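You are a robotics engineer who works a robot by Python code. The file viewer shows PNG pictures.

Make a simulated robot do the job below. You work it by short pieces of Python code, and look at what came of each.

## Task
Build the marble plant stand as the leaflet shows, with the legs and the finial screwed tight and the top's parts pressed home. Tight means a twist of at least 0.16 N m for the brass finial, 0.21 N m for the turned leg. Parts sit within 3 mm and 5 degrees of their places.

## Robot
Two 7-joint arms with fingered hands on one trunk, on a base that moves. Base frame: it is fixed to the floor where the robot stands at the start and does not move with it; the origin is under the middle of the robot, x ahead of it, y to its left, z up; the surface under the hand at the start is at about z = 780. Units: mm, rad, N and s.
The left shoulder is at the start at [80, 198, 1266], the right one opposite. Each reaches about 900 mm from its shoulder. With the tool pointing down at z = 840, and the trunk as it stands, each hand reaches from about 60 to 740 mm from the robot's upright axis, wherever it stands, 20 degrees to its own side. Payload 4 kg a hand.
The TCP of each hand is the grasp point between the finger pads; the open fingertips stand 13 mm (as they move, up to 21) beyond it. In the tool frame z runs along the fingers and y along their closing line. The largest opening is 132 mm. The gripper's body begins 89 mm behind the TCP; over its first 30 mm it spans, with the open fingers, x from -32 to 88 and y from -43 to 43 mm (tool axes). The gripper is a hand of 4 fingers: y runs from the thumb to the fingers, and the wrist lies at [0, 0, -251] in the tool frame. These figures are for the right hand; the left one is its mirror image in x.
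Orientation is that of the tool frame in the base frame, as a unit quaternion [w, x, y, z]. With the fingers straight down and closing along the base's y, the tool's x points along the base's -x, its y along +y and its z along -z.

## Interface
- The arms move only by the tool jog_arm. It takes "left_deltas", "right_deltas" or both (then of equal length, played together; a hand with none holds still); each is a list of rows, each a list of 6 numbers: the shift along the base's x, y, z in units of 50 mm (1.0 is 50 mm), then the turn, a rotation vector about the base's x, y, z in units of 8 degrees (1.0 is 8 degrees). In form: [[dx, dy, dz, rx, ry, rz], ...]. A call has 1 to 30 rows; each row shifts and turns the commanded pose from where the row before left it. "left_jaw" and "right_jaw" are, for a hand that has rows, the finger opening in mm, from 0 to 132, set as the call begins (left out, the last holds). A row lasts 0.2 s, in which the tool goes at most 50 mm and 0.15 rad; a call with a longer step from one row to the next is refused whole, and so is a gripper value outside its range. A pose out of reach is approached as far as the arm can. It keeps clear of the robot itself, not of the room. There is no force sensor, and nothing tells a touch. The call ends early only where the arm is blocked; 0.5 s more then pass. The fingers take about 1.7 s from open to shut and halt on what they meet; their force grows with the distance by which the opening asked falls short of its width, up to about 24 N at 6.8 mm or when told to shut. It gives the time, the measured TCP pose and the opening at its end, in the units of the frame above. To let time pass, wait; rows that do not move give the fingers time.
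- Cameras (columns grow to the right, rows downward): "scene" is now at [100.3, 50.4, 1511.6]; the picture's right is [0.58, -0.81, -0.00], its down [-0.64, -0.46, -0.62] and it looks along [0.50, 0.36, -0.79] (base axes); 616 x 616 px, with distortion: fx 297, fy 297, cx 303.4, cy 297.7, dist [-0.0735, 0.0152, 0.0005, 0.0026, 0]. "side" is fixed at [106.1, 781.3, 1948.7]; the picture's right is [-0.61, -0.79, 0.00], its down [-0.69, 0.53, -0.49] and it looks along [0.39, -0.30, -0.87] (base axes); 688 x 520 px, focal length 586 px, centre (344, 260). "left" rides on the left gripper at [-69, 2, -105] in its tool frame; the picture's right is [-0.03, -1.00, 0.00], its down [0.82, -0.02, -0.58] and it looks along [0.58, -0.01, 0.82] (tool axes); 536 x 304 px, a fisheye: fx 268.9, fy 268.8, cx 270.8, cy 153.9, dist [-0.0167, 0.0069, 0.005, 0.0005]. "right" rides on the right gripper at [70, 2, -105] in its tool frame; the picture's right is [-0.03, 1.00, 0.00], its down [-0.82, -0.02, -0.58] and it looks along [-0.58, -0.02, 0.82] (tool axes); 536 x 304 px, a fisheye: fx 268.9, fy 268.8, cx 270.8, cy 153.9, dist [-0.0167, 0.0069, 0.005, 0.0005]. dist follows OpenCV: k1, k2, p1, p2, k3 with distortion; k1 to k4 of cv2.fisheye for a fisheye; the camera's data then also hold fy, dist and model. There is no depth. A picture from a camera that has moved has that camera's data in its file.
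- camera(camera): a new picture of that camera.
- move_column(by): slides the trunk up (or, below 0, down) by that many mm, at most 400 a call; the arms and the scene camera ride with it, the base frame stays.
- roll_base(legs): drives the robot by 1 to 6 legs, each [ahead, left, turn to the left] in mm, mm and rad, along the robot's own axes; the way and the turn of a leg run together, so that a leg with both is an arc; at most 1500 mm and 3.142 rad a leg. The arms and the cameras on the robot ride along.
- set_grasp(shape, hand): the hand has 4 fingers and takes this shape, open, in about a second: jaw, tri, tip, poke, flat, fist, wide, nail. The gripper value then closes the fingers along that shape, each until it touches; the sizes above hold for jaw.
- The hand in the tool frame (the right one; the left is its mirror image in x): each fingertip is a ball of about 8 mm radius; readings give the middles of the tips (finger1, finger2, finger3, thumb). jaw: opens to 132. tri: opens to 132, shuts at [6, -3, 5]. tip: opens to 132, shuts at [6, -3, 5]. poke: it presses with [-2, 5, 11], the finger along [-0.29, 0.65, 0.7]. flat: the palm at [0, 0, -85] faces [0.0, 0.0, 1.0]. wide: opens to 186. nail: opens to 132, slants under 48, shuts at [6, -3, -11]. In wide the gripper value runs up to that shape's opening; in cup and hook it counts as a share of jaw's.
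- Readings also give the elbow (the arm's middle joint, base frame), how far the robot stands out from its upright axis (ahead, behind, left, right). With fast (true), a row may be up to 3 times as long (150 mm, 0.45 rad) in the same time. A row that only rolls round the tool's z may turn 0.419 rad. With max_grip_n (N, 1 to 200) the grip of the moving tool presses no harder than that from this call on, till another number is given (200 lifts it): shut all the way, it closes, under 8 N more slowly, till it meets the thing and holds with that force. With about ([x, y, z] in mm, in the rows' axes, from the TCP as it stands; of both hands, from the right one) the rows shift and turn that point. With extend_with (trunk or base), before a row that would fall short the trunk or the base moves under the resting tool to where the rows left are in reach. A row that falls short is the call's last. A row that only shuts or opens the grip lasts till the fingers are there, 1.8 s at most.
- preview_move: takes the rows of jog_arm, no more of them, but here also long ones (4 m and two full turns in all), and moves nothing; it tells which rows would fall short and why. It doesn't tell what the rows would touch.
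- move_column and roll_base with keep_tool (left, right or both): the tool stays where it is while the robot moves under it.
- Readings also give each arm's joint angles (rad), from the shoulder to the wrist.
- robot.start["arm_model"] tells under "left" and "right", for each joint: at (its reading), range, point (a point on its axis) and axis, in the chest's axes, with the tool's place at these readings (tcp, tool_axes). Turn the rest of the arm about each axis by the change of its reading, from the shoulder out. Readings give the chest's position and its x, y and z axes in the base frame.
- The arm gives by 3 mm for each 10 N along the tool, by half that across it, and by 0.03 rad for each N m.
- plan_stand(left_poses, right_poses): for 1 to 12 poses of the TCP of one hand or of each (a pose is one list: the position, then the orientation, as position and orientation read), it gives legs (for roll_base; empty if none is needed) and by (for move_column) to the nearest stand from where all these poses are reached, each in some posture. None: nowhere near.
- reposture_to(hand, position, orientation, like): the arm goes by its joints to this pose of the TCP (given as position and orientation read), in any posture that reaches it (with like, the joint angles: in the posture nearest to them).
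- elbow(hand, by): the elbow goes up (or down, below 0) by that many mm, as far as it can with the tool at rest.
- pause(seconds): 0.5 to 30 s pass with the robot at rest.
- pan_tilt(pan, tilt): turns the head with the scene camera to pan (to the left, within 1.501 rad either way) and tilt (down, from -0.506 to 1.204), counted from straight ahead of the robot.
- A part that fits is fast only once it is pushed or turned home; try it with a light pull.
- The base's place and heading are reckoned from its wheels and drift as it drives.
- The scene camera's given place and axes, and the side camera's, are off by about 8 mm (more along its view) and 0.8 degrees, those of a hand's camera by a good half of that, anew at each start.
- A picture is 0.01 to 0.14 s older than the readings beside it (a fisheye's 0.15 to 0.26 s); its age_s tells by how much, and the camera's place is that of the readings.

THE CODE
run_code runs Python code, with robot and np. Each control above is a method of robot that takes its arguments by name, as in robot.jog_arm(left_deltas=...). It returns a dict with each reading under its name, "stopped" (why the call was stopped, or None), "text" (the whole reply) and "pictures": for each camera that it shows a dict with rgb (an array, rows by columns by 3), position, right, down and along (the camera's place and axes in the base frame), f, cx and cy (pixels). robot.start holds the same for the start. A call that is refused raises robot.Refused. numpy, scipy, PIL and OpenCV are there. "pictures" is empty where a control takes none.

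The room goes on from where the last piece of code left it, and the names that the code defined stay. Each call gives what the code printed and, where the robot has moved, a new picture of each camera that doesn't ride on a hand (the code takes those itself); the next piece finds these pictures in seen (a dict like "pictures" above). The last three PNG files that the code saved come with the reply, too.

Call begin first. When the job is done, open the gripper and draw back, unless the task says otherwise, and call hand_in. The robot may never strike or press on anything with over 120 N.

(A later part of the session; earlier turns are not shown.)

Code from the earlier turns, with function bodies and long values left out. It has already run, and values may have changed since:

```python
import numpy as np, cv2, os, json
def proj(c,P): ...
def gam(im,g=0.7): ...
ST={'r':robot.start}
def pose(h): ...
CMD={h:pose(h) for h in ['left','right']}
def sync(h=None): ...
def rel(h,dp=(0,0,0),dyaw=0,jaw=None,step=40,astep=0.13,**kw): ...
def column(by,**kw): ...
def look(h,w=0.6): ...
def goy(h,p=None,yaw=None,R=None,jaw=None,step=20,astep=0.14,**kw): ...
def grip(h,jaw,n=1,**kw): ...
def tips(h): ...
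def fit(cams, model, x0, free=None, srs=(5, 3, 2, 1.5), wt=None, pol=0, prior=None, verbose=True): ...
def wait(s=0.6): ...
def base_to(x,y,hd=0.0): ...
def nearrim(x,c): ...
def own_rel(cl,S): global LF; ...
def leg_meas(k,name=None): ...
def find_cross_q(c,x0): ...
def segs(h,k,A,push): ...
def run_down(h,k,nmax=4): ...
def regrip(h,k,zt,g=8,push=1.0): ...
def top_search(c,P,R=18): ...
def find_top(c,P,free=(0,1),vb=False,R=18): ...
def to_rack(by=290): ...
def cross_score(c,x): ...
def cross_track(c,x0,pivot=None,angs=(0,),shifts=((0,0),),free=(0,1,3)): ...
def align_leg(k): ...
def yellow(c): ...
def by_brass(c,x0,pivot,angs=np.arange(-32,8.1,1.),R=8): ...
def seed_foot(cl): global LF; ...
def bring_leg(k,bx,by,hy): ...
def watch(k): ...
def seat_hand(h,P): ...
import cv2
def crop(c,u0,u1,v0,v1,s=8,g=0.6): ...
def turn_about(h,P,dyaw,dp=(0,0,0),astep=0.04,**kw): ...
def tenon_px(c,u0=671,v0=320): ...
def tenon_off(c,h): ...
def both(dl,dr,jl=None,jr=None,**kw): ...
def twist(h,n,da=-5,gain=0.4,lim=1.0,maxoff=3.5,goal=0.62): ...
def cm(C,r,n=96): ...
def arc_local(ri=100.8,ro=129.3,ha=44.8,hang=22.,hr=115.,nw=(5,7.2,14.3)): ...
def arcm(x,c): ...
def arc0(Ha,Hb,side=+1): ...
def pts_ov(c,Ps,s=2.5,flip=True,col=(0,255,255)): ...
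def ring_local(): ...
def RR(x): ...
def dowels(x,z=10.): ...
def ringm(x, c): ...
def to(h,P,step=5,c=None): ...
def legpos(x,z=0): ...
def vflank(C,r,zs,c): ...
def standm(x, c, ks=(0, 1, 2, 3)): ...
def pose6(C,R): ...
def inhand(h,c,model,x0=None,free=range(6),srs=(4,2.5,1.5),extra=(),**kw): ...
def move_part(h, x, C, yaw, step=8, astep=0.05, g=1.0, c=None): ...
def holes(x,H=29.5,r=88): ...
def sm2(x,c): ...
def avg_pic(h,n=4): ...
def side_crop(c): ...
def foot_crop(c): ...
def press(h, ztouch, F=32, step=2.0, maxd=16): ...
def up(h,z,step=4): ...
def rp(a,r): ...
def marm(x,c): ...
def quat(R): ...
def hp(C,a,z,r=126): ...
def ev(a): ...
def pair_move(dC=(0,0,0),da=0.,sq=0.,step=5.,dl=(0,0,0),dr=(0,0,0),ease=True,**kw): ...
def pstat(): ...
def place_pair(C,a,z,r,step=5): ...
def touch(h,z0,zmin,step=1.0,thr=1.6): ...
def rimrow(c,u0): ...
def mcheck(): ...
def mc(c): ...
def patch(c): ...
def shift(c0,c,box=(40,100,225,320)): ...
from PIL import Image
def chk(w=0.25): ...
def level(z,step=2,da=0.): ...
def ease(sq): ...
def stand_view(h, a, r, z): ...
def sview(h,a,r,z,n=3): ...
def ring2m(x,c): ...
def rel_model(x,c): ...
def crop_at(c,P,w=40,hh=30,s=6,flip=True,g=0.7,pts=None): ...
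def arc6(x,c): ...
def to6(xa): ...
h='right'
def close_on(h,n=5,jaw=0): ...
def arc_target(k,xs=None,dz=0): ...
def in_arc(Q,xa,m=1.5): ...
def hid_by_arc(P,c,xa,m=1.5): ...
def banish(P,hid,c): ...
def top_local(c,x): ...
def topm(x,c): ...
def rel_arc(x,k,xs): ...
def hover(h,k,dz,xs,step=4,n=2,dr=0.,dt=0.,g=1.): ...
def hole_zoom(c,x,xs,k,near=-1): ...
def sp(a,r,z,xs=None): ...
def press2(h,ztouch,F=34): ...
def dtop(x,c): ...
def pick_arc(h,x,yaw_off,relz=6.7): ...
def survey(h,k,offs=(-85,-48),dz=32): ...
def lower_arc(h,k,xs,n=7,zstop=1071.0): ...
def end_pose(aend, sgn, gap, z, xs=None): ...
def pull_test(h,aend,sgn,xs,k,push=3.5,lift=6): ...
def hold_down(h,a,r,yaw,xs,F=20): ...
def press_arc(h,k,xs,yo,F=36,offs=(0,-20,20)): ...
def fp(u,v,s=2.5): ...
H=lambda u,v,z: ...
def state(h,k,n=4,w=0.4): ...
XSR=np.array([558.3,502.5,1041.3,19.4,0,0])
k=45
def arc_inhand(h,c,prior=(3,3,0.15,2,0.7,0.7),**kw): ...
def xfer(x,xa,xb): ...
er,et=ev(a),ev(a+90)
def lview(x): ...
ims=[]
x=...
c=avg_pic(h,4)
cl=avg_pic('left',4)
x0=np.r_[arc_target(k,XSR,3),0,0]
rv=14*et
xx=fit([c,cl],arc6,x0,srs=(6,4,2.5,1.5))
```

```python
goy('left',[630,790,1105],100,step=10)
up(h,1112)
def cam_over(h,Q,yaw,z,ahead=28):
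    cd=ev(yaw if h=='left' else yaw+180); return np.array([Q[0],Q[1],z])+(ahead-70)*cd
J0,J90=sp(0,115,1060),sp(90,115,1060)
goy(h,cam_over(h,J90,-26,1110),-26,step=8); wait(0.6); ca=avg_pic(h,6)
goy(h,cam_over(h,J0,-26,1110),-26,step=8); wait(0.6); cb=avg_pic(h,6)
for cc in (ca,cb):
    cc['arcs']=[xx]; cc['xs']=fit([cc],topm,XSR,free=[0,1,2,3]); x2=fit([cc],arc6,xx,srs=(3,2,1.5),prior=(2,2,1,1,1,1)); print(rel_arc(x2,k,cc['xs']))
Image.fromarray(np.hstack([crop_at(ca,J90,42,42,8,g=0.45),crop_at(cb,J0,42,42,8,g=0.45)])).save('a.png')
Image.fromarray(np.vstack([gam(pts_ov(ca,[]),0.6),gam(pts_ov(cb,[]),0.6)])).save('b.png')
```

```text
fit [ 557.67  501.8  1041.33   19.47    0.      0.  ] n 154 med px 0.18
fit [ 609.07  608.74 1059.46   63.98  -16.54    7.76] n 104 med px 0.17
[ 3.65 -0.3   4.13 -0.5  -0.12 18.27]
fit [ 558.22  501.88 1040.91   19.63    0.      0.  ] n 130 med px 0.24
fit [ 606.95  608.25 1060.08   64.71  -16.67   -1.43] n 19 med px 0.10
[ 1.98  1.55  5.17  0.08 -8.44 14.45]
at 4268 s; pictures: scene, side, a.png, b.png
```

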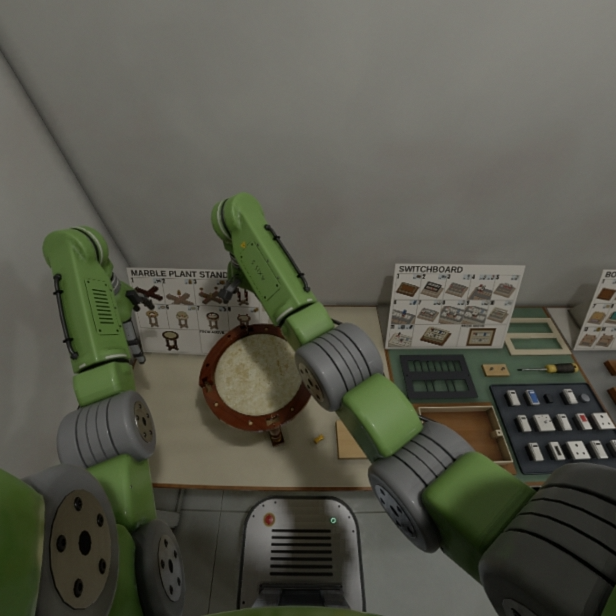

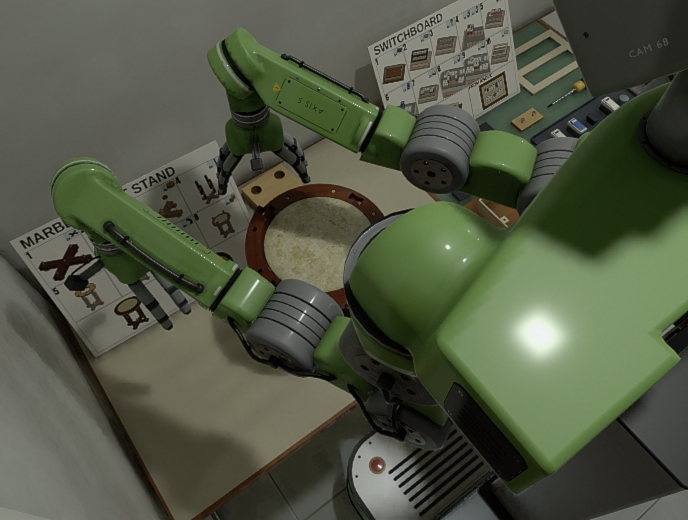

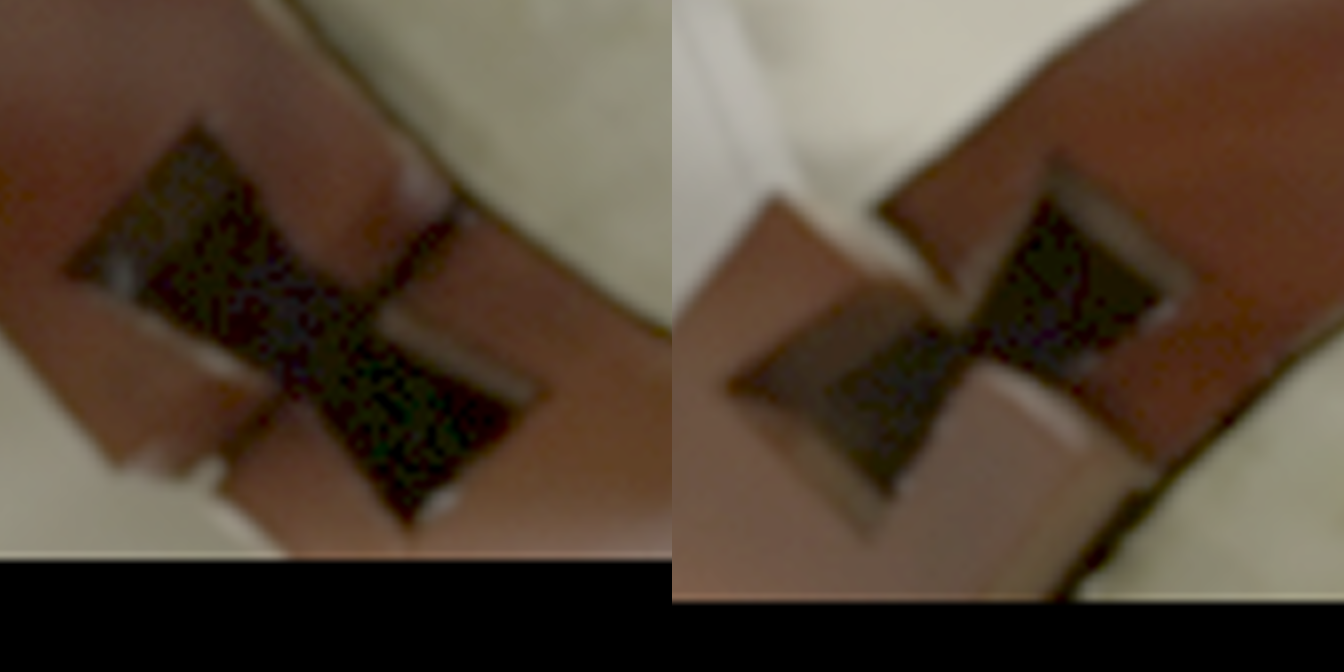

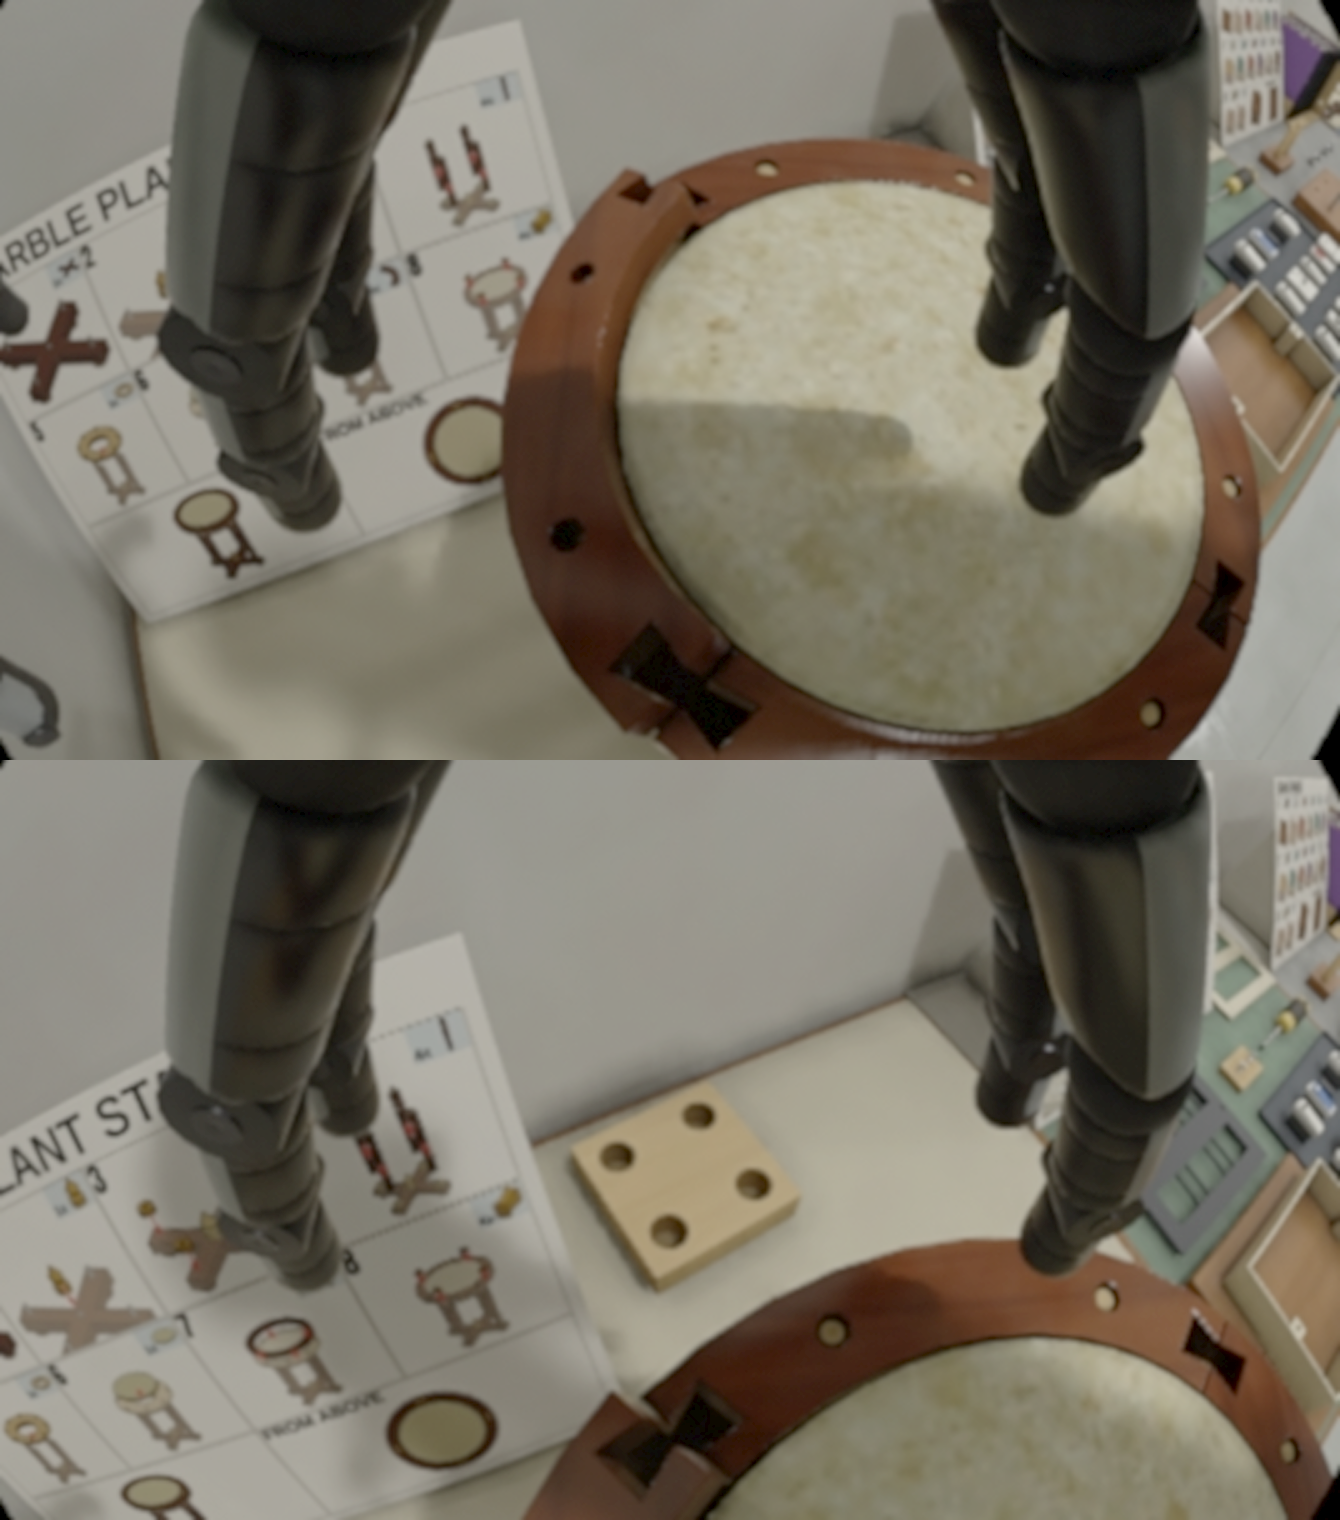

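```python
XSR=np.array([557.9,501.9,1041.2,19.5,0,0]); a=XSR[3]+k; er,et=ev(a),ev(a+90)
def ptp(rad,z,t=0.): return np.array([XSR[0],XSR[1],z])+rad*er+t*et
goy(h,ptp(103,1110),a,step=8,jaw=125); wait(0.8); to(h,ptp(103,1094),step=3); c=avg_pic(h,3) if wait(0.5) else None
c['arcs']=[xx]; xs=fit([c],topm,XSR,free=[0,1,2,3]); x2=fit([c],arc6,xx,srs=(3,2,1.5),prior=(2,2,1,1,1,1)); print(rel_arc(x2,k,xs))
tp=tips(h)@c['kR'].T+c['kp']; print(np.round((tp-x2[:3])@RR(x2)+[115,0,0],1))
Image.fromarray(gam(pts_ov(c,[arc6(x2,c)[0]]),0.6)).save('a.png')
```

```text
fit [ 557.56  502.72 1041.24   19.09    0.      0.  ] n 106 med px 0.16
fit [ 607.9   608.46 1061.29   64.89  -16.32    8.13] n 83 med px 0.13
[ 2.1   0.92  6.05  0.8   0.18 18.23]
[[ 74.8  69.   18. ]
 [110.1  69.7  28. ]
 [109.  -70.4  29.8]
 [ 73.1 -72.1  18.4]]
at 4275 s; pictures: scene, side, a.png
```

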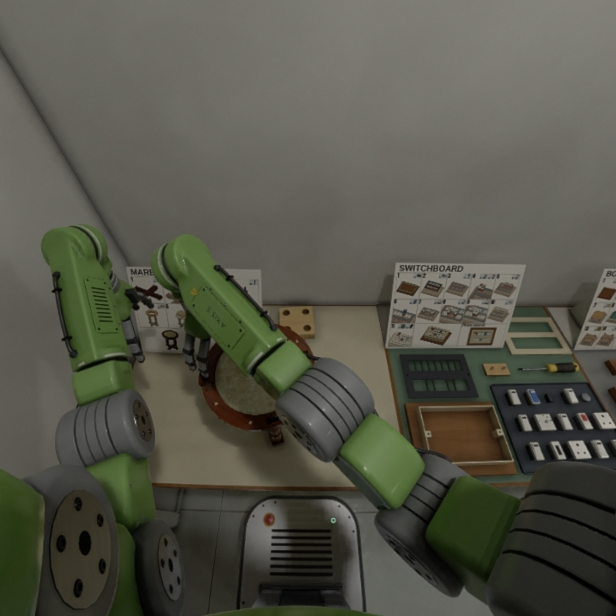

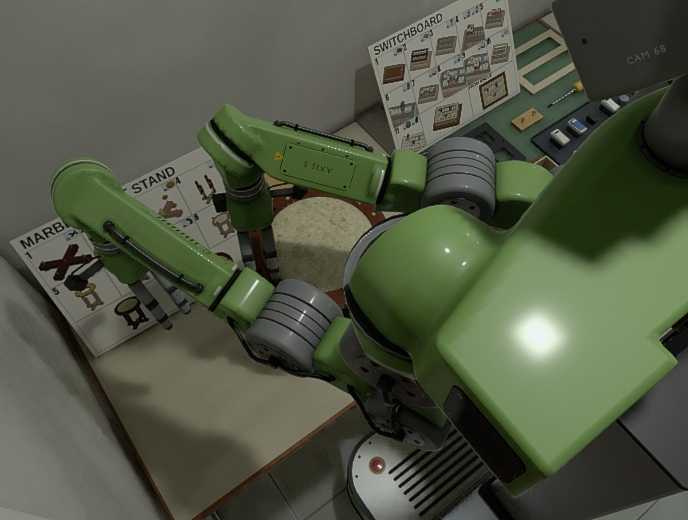

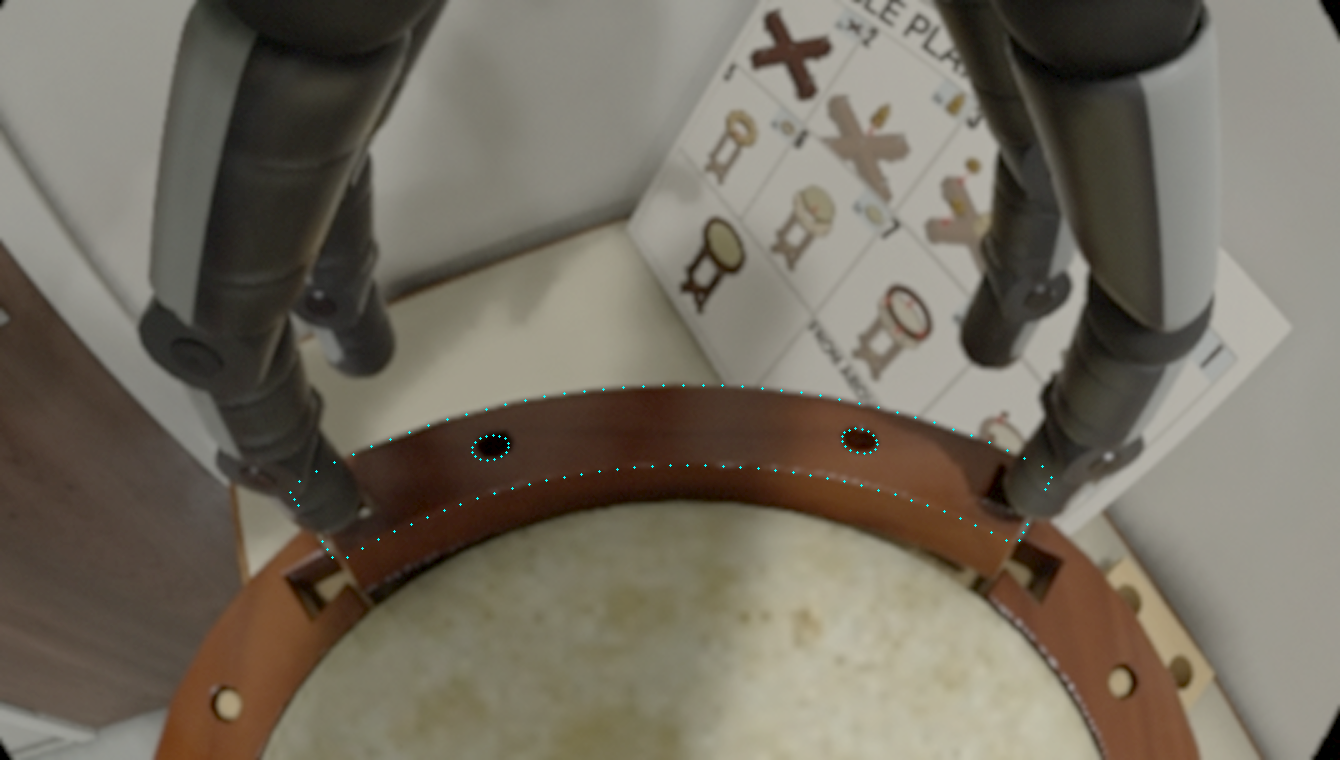

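```python
rel(h,1.3*et+[0,0,-7],step=1.5); c=look(h); e0=c['kp'][2]-CMD[h][0][2]; ims=[]; xa=x2.copy()
for i in range(10):
    rel(h,np.array([0,0,-2.])-(0.8*er if i>=1 else 0),step=0.7); c=look(h,0.4); lag=c['kp'][2]-CMD[h][0][2]-e0
    xa=fit([c],arc6,xa,srs=(5,3,2,1.5),prior=(2,2,3,1,3,3),verbose=False); print(np.round(c['kp'],1),'lag %.1f'%lag,rel_arc(xa,k,XSR))
    ims.append(gam(pts_ov(c,[]),0.6)[330:640])
    if lag>2.4 or c['kp'][2]<1070: break
Image.fromarray(np.vstack([ims[j] for j in sorted(set([0,len(ims)//3,2*len(ims)//3,len(ims)-1]))])).save('a.png')
```

```text
[ 602.2  597.2 1087.1] lag -0.7 [ 2.97  0.42  6.44  0.54  0.46 18.26]
[ 600.8  595.7 1085. ] lag -0.7 [-0.62  0.64  8.79 -4.65 -4.95 24.04]
[ 600.9  595.  1082. ] lag -1.8 [ 0.19 -5.04  7.09 -6.35 -6.71 18.94]
[ 600.1  593.3 1080.1] lag -1.7 [-1.74 -4.35  9.38 -6.65 -7.75 17.97]
[ 599.2  592.3 1077.6] lag -2.1 [-1.04 -5.24  8.23 -6.47 -6.6  17.94]
[ 599.8  592.3 1076.5] lag -1.2 [-1.45 -4.59  8.84 -6.26 -6.57 18.12]
[ 600.   591.3 1074.8] lag -1.0 [-0.11 -5.51  6.48 -3.88 -4.8  17.26]
[ 600.   590.5 1071.8] lag -1.9 [ 2.   -4.21  4.45 -4.39 -5.58 15.97]
[ 598.2  589.1 1070.7] lag -1.0 [ 3.36 -3.57  2.27 -4.54 -5.72 13.67]
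[ 599.4  589.4 1069.4] lag -0.3 [10.96 -2.35 -8.22 12.33  9.84 12.64]
at 4293 s; pictures: scene, side, a.png
```

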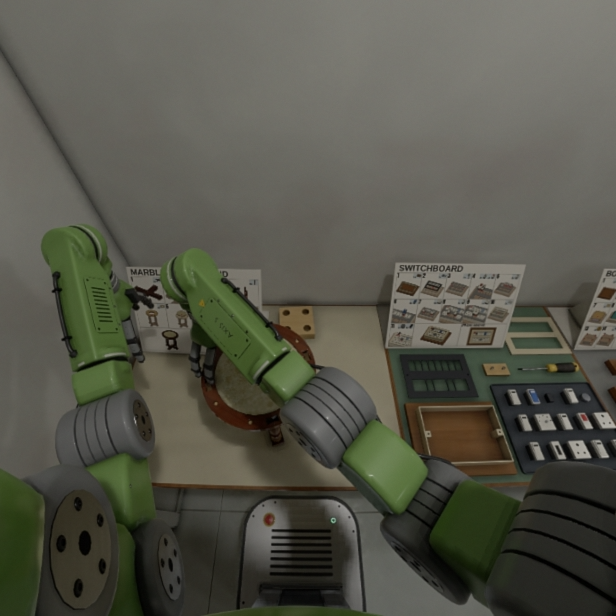

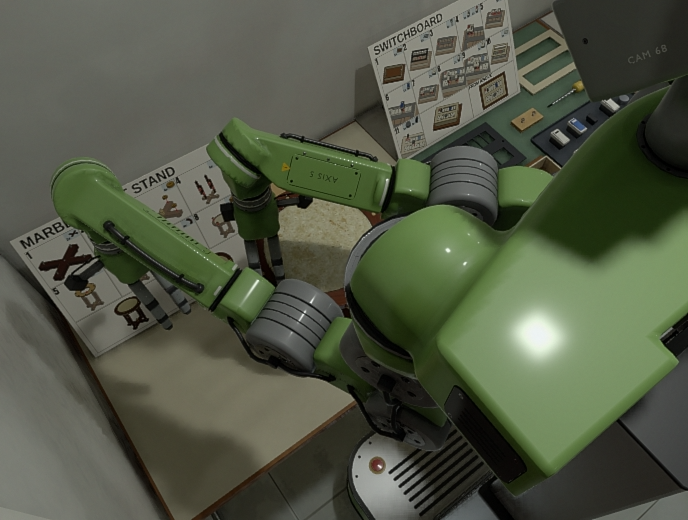

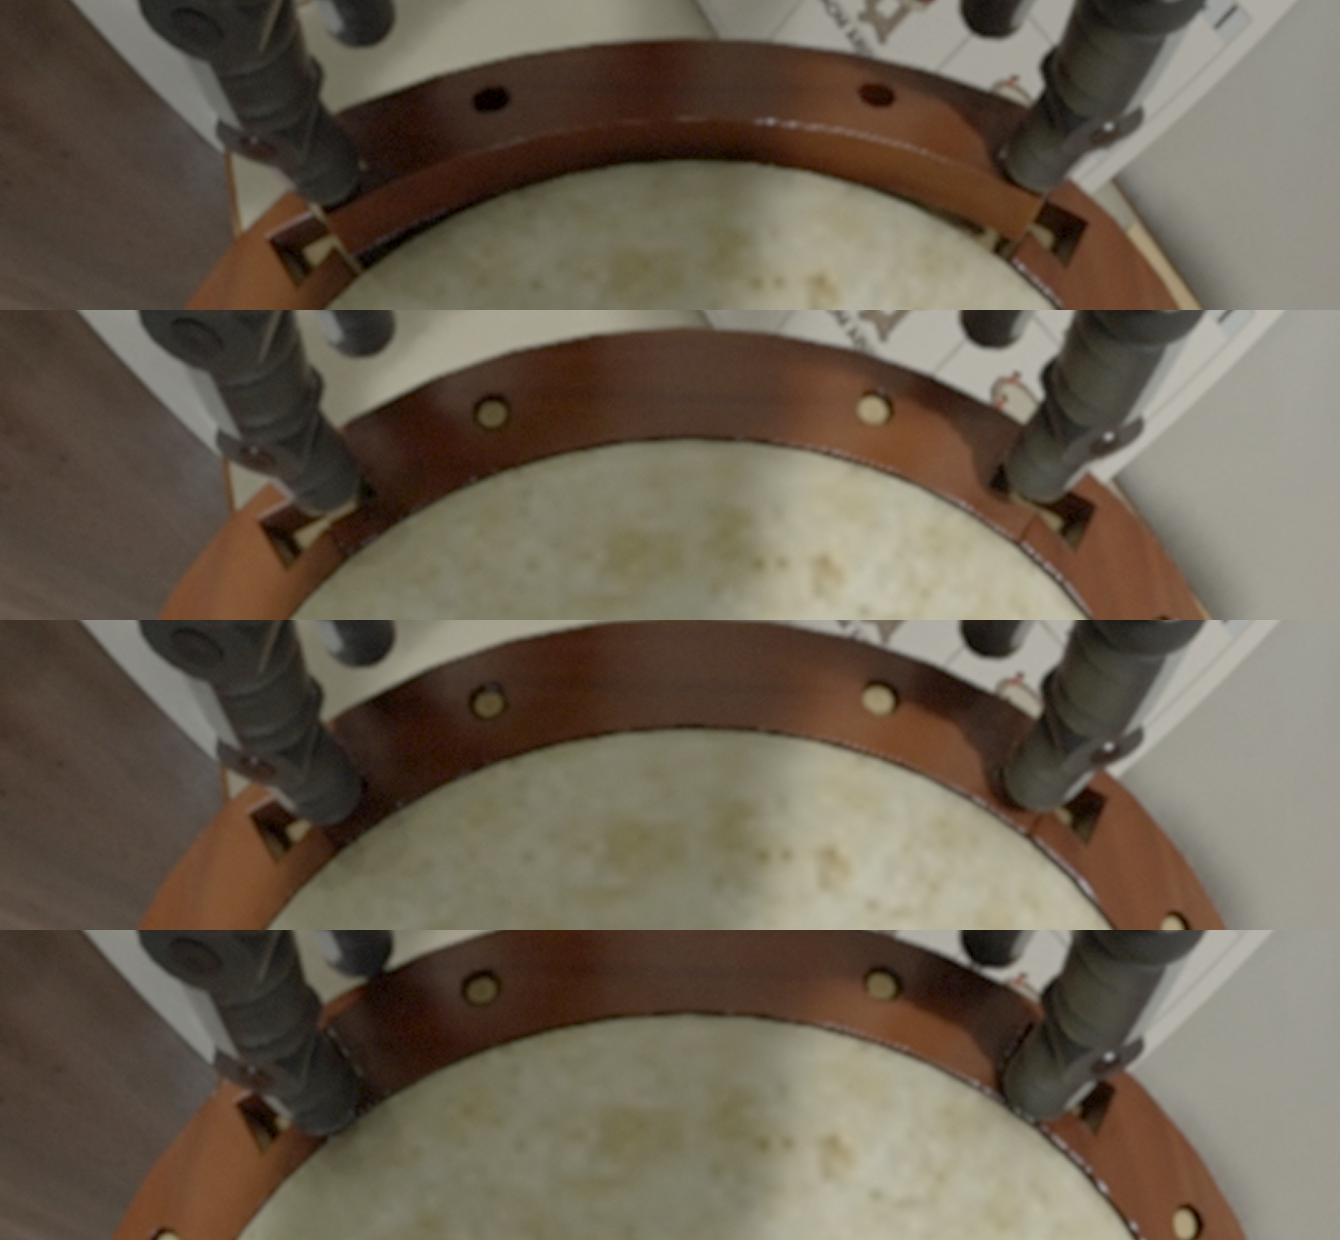

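```python
up(h,1100); PLACED=[-45,135,-135,45]; goy(h,[640,450,1105],100,step=12,jaw=132); goy('left',[660,760,1105],110,step=12)
base_to(60,404); wait(1.5); sync(); print(pose('left')[0],pose('right')[0],ST['r']['chest position'])
c=avg_pic(h,3); XSR=fit([c],topm,XSR,free=[0,1,2,3],srs=(6,4,2.5,1.5))
goy(h,[535,420,1100],150,step=10,jaw=0,max_grip_n=24)
goy('left',[590,600,1105],154,step=10); wait(0.6); cl=avg_pic('left',3); XSL=fit([cl],topm,XSR,free=[0,1,2,3])
Image.fromarray(np.vstack([pts_ov(c,[topm(XSR,c)[0]]),pts_ov(cl,[topm(XSL,cl)[0]])])).save('a.png')
grip('left',0,max_grip_n=24); wait(1)
hold_down('right',-135,60,150,XSR)
press_arc('left',45,XSL,90)
up('right',1095); sync()
```

```text
base [62.1, 401.9, -0.012] None
[ 573.9  753.2 1104.1] [ 551.5  443.9 1107.9] [63.2, 403.8, 1423.3]
fit [ 556.94  502.45 1042.5    18.72    0.      0.  ] n 242 med px 0.33
fit [ 558.15  502.48 1041.45   19.56    0.      0.  ] n 224 med px 0.22
press right [(1070.9, 3), (1070.8, 13), (1071.0, 23)]
press left [(1073.2, 5), (1071.5, 9), (1071.4, 19), (1071.4, 25), (1071.4, 31), (1070.8, 35)]
press left [(1071.1, 2), (1070.9, 11), (1070.8, 21), (1071.0, 27), (1070.9, 33), (1070.9, 39)]
press left [(1071.1, -1), (1070.8, 8), (1070.7, 17), (1070.7, 23), (1070.7, 29), (1070.6, 35)]
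at 4367 s; pictures: scene, side, a.png
```

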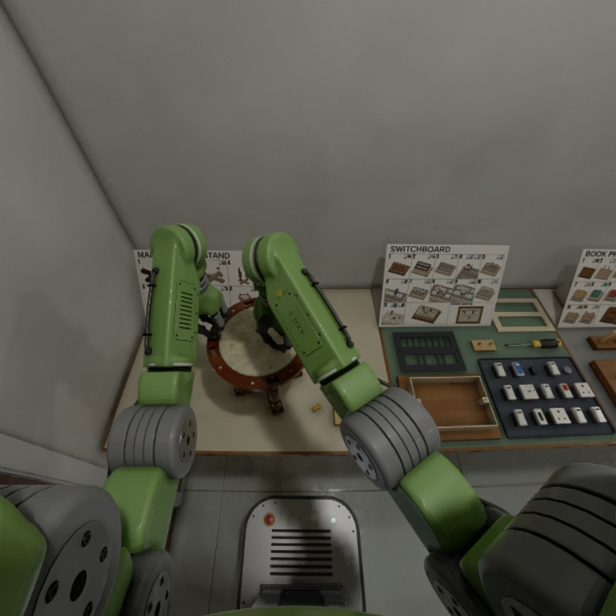

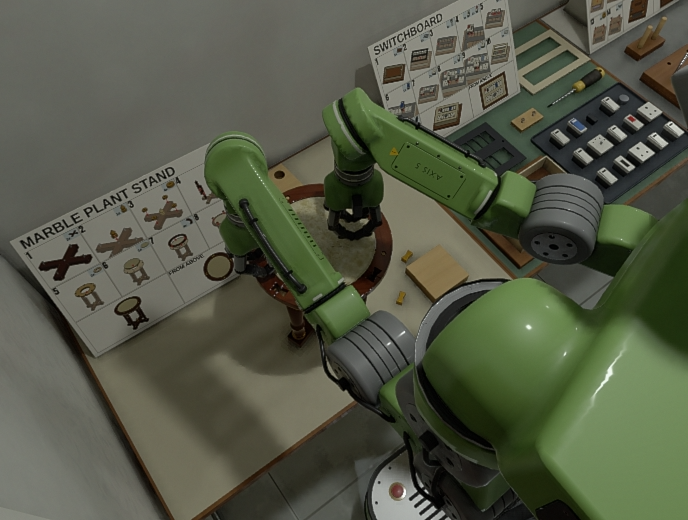

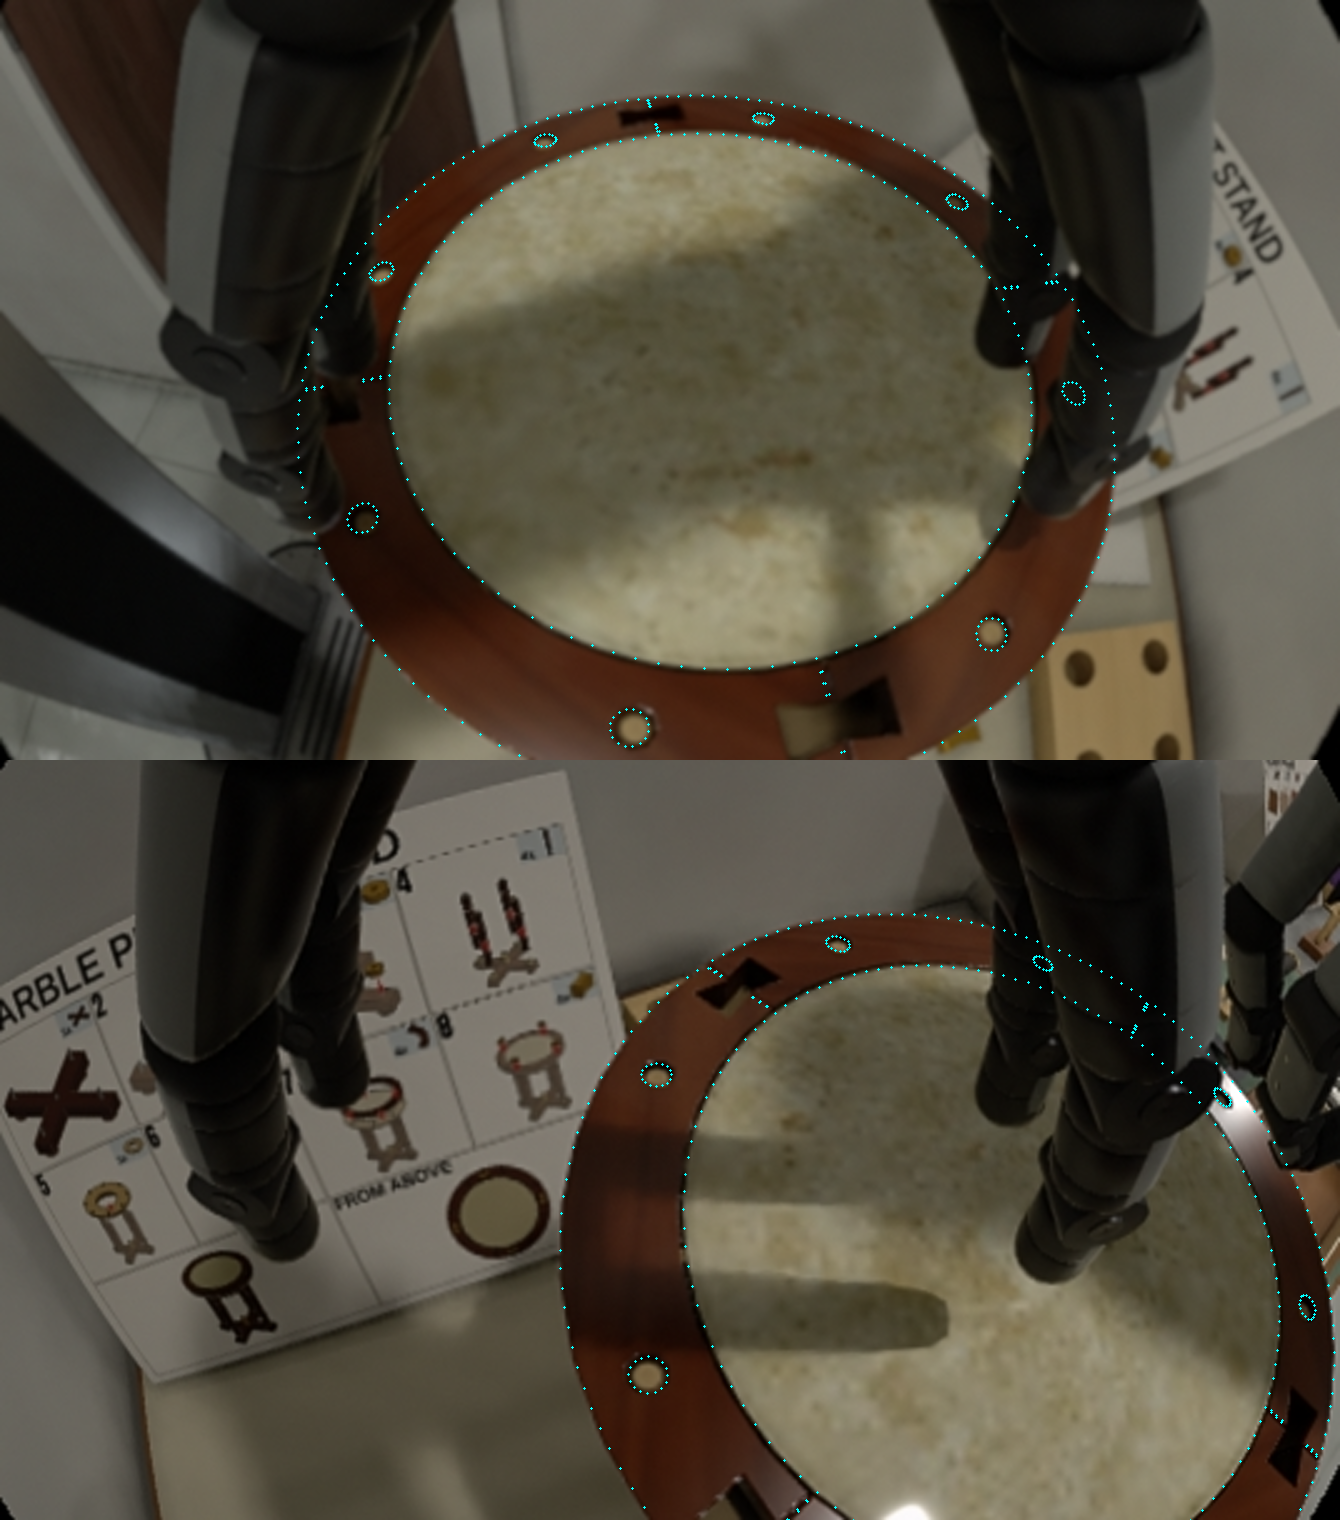

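```python
goy(h,[560,300,1100],100,step=12,jaw=132,max_grip_n=10)
grip('left',132,max_grip_n=10); wait(1)
J90=sp(90,115,1055.3,XSL)
goy('left',cam_over('left',J90,109.5,1085,ahead=25),109.5,step=8); wait(0.6); s1=avg_pic('left',6); xs1=fit([s1],topm,XSL,free=[0,1,2,3])
def local_ortho(c,O,ang,z,w=24,hh=16,s=20,g=0.55):
    u=(np.arange(int(2*w*s))+.5)/s-w; v=hh-(np.arange(int(2*hh*s))+.5)/s
    U,V=np.meshgrid(u,v); P=np.array([O[0],O[1],z])+U[...,None]*ev(ang)+V[...,None]*ev(ang+90)
    uv=proj(c,P).astype(np.float32); im=cv2.remap(gam(np.ascontiguousarray(c['rgb']),g),uv[...,0],uv[...,1],cv2.INTER_CUBIC)
    for k_ in range(-20,21,5):
        for j_ in range(-15,16,5): cv2.circle(im,(int((k_+w)*s),int((hh-j_)*s)),2,(0,255,255),-1)
    return im
Image.fromarray(local_ortho(s1,sp(90,115,0,xs1),xs1[3]+180,xs1[2]+14,s=26)).save('a.png')
Image.fromarray(gam(pts_ov(s1,[]),0.7)).save('b.png')
```

```text
fit [ 559.13  502.07 1042.21   19.09    0.      0.  ] n 172 med px 0.28
at 4376 s; pictures: scene, side, a.png, b.png
```

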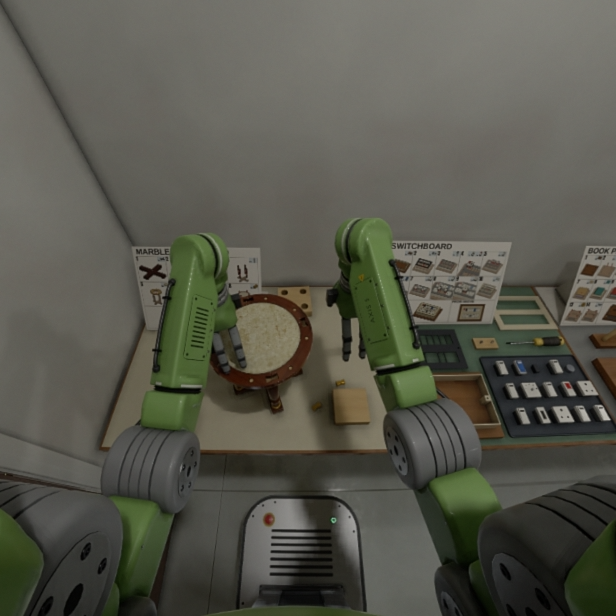

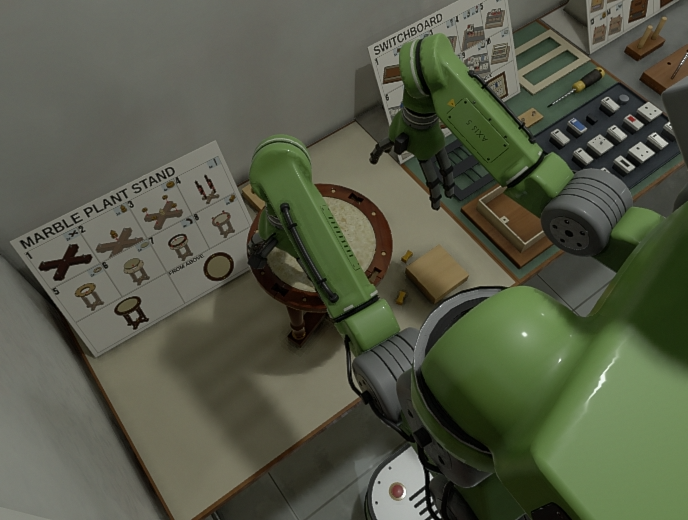

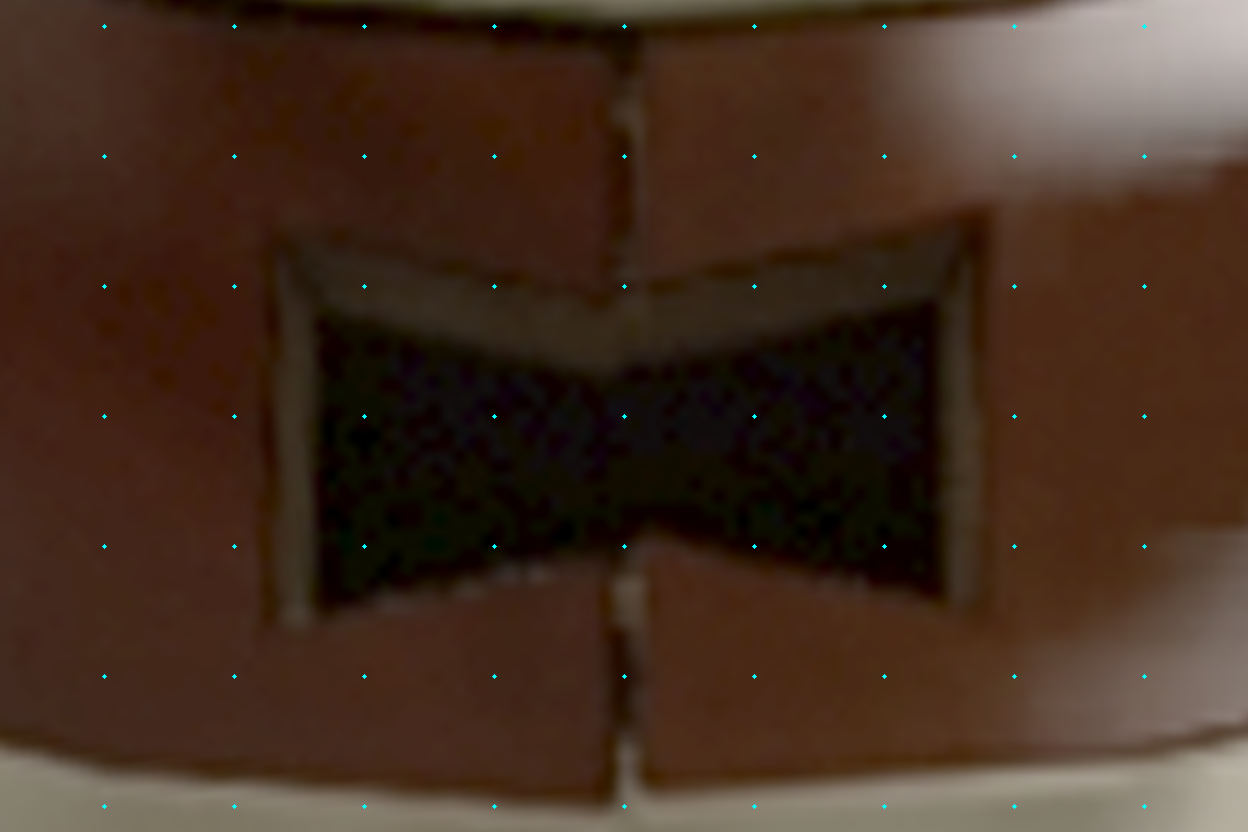

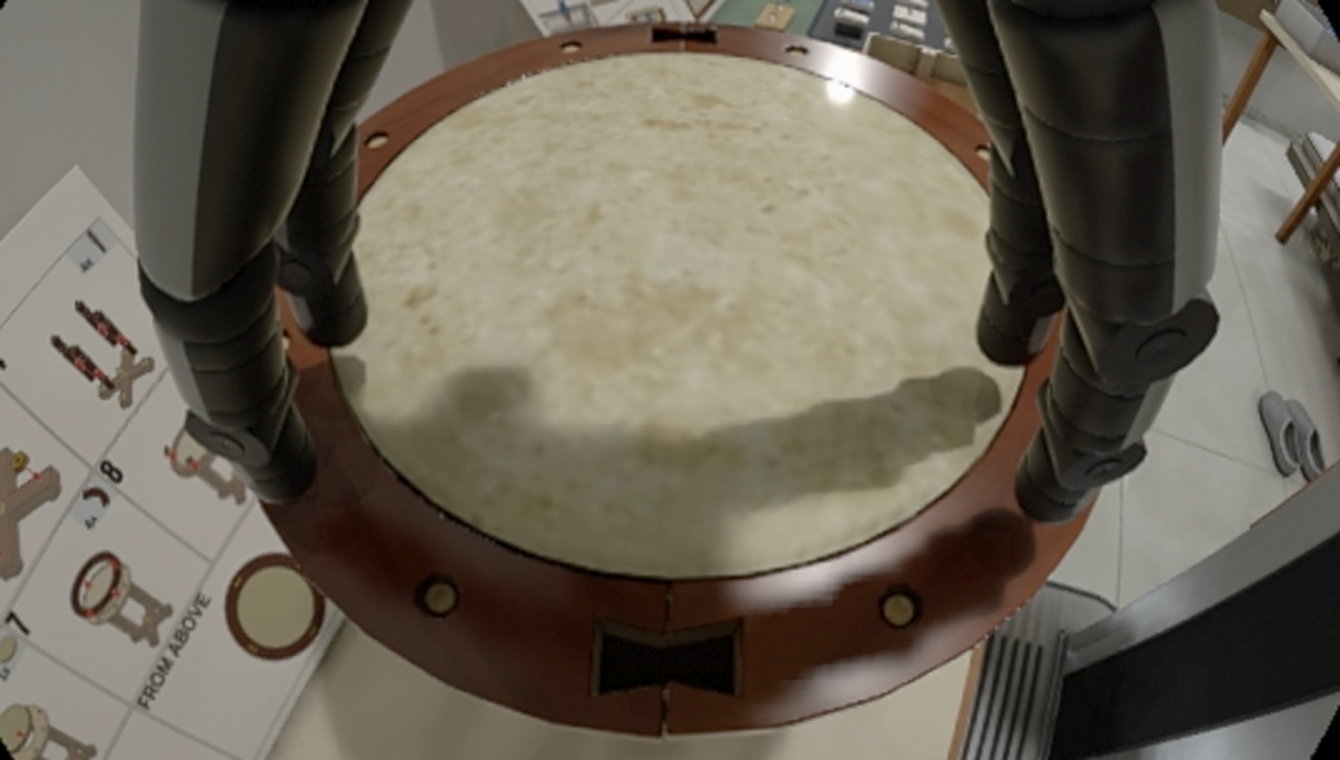

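```python
up('left',1105); goy('left',[570,770,1110],110,step=12)
goy(h,[590,260,1050],0,step=12)
column(-50); wait(0.8); sync()
goy(h,[575,272,860],0,step=10); wait(0.6); k1=avg_pic(h,5)
goy(h,[575,272,825],0,step=6,jaw=80); wait(1.0); k2=avg_pic(h,5)
Image.fromarray(np.hstack([local_ortho(kk,[548,280],90,794,w=24,hh=20,s=14,g=0.7) for kk in (k1,k2)])).save('a.png')
Image.fromarray(gam(pts_ov(k2,[]),0.8)).save('b.png')
```

```text
at 4395 s; pictures: scene, side, a.png, b.png
```

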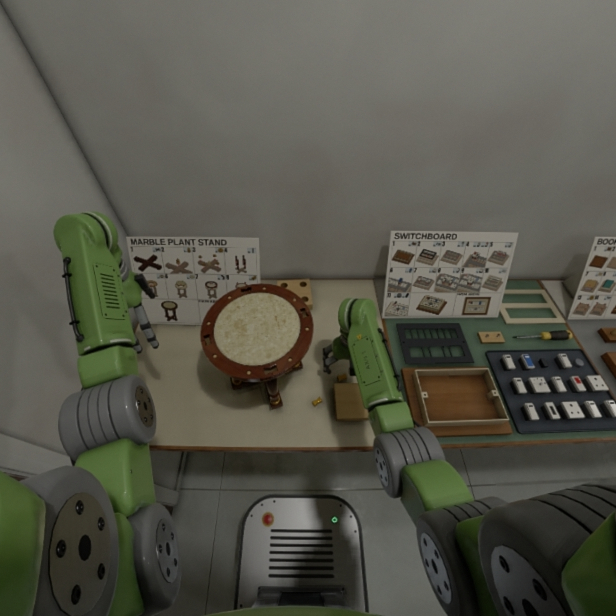

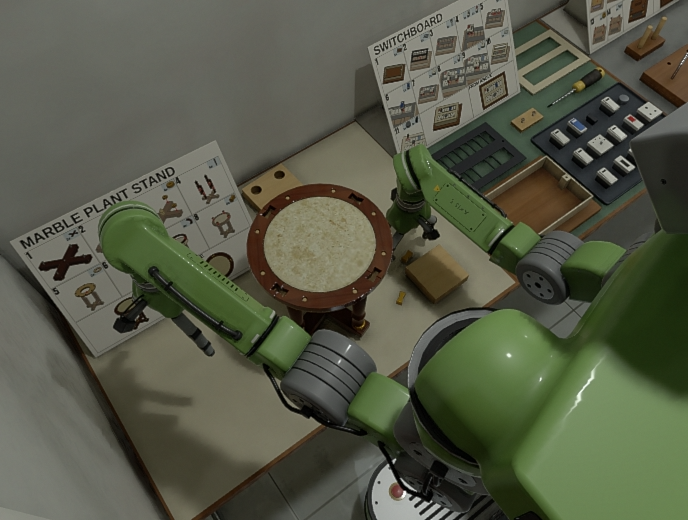

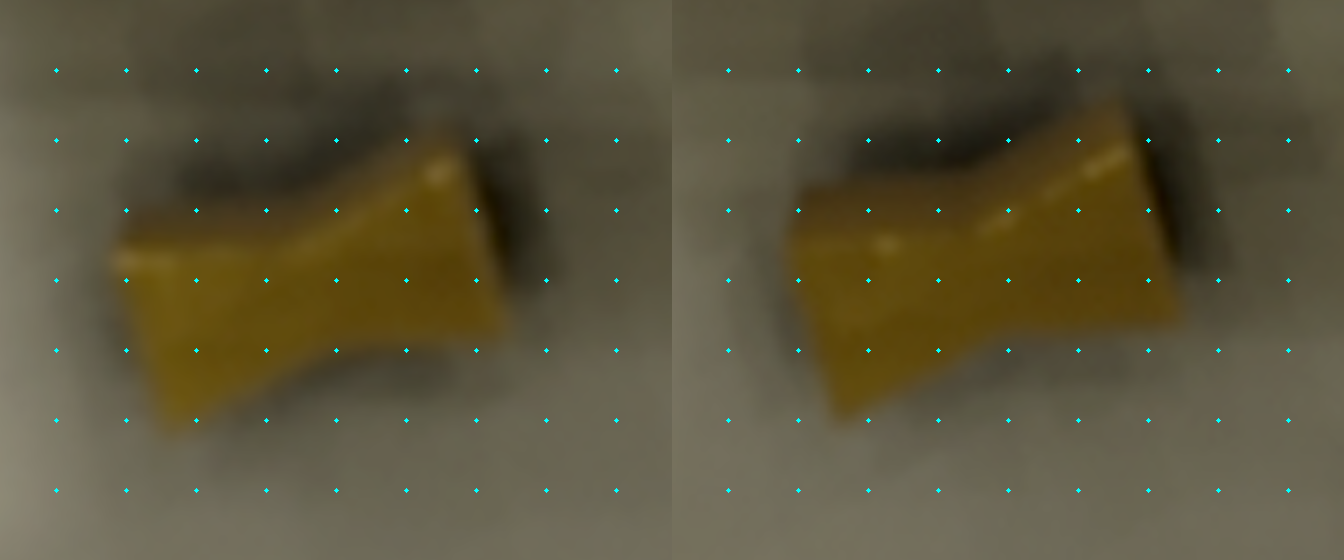

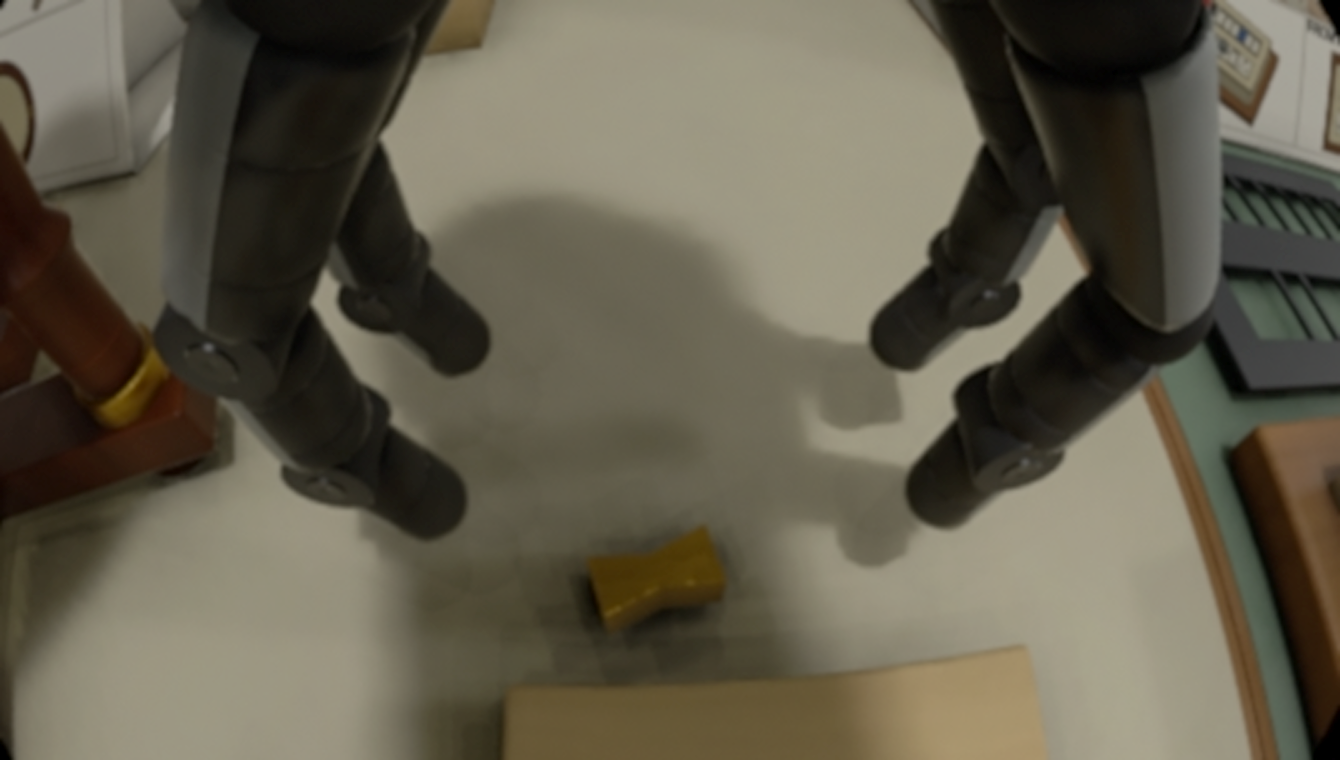

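```python
KD=[12.6,6.7,3.8,13.]
def bow(L,W,w): return np.array([[L,-W,0],[L,W,0],[0,w,0],[-L,W,0],[-L,-W,0],[0,-w,0.]])
def keym(x,c):
    L,W,w,Hk=x[6:10] if len(x)>6 else KD; V=bow(L,W,w); R=RR(x)
    if '_face' not in c or c['_face'][0]!=KID[0]:
        cp=(np.array(c['position'])-x[:3])@R; fc=[]
        for i in range(6):
            e=V[(i+1)%6]-V[i]; n=np.array([e[1],-e[0],0]); fc.append(n@(cp-V[i])>0)
        c['_face']=(KID[0],fc)
    fc=c['_face'][1]; P=[];T=[]
    for i in range(6):
        A,B=V[i],V[(i+1)%6]; e=(B-A)/np.linalg.norm(B-A); dz=np.array([0,0,-Hk if fc[i] else 0.])
        for s in np.linspace(0.12,0.88,7): P.append(A+s*(B-A)+dz); T.append(e)
        if fc[i]!=fc[(i+1)%6] and i not in (1,4):
            for s in (0.25,0.5,0.75): P.append(B+[0,0,-Hk*s]); T.append([0,0,1.])
    return np.array(P)@R.T+x[:3],np.array(T,float)@R.T
KID=[0]
YW=(0.5,0.5,-1.0)
def kfit(cs,x0,free,srs=(4,2.5,1.5),**kw):
    KID[0]+=1; return fit(cs,keym,x0,free=free,srs=srs,wt=YW,**kw)
for kk in (k1,k2):
    xk=kfit([kk],[548.5,278.5,793,105,0,0,*KD],[0,1,3,6,7,8,9])
Image.fromarray(np.hstack([crop_at(kk,xk[:3],40,30,8,pts=keym(xk,kk)[0]) for kk in (k1,k2)])).save('a.png')
```

```text
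fit [549.72 278.45 793.   106.28   0.     0.    13.02   6.5    3.77   5.45] n 55 med px 0.09
fit [548.79 278.41 793.   106.15   0.     0.    13.17   6.78   3.81  15.9 ] n 50 med px 0.07
at 4395 s; pictures: a.png
```

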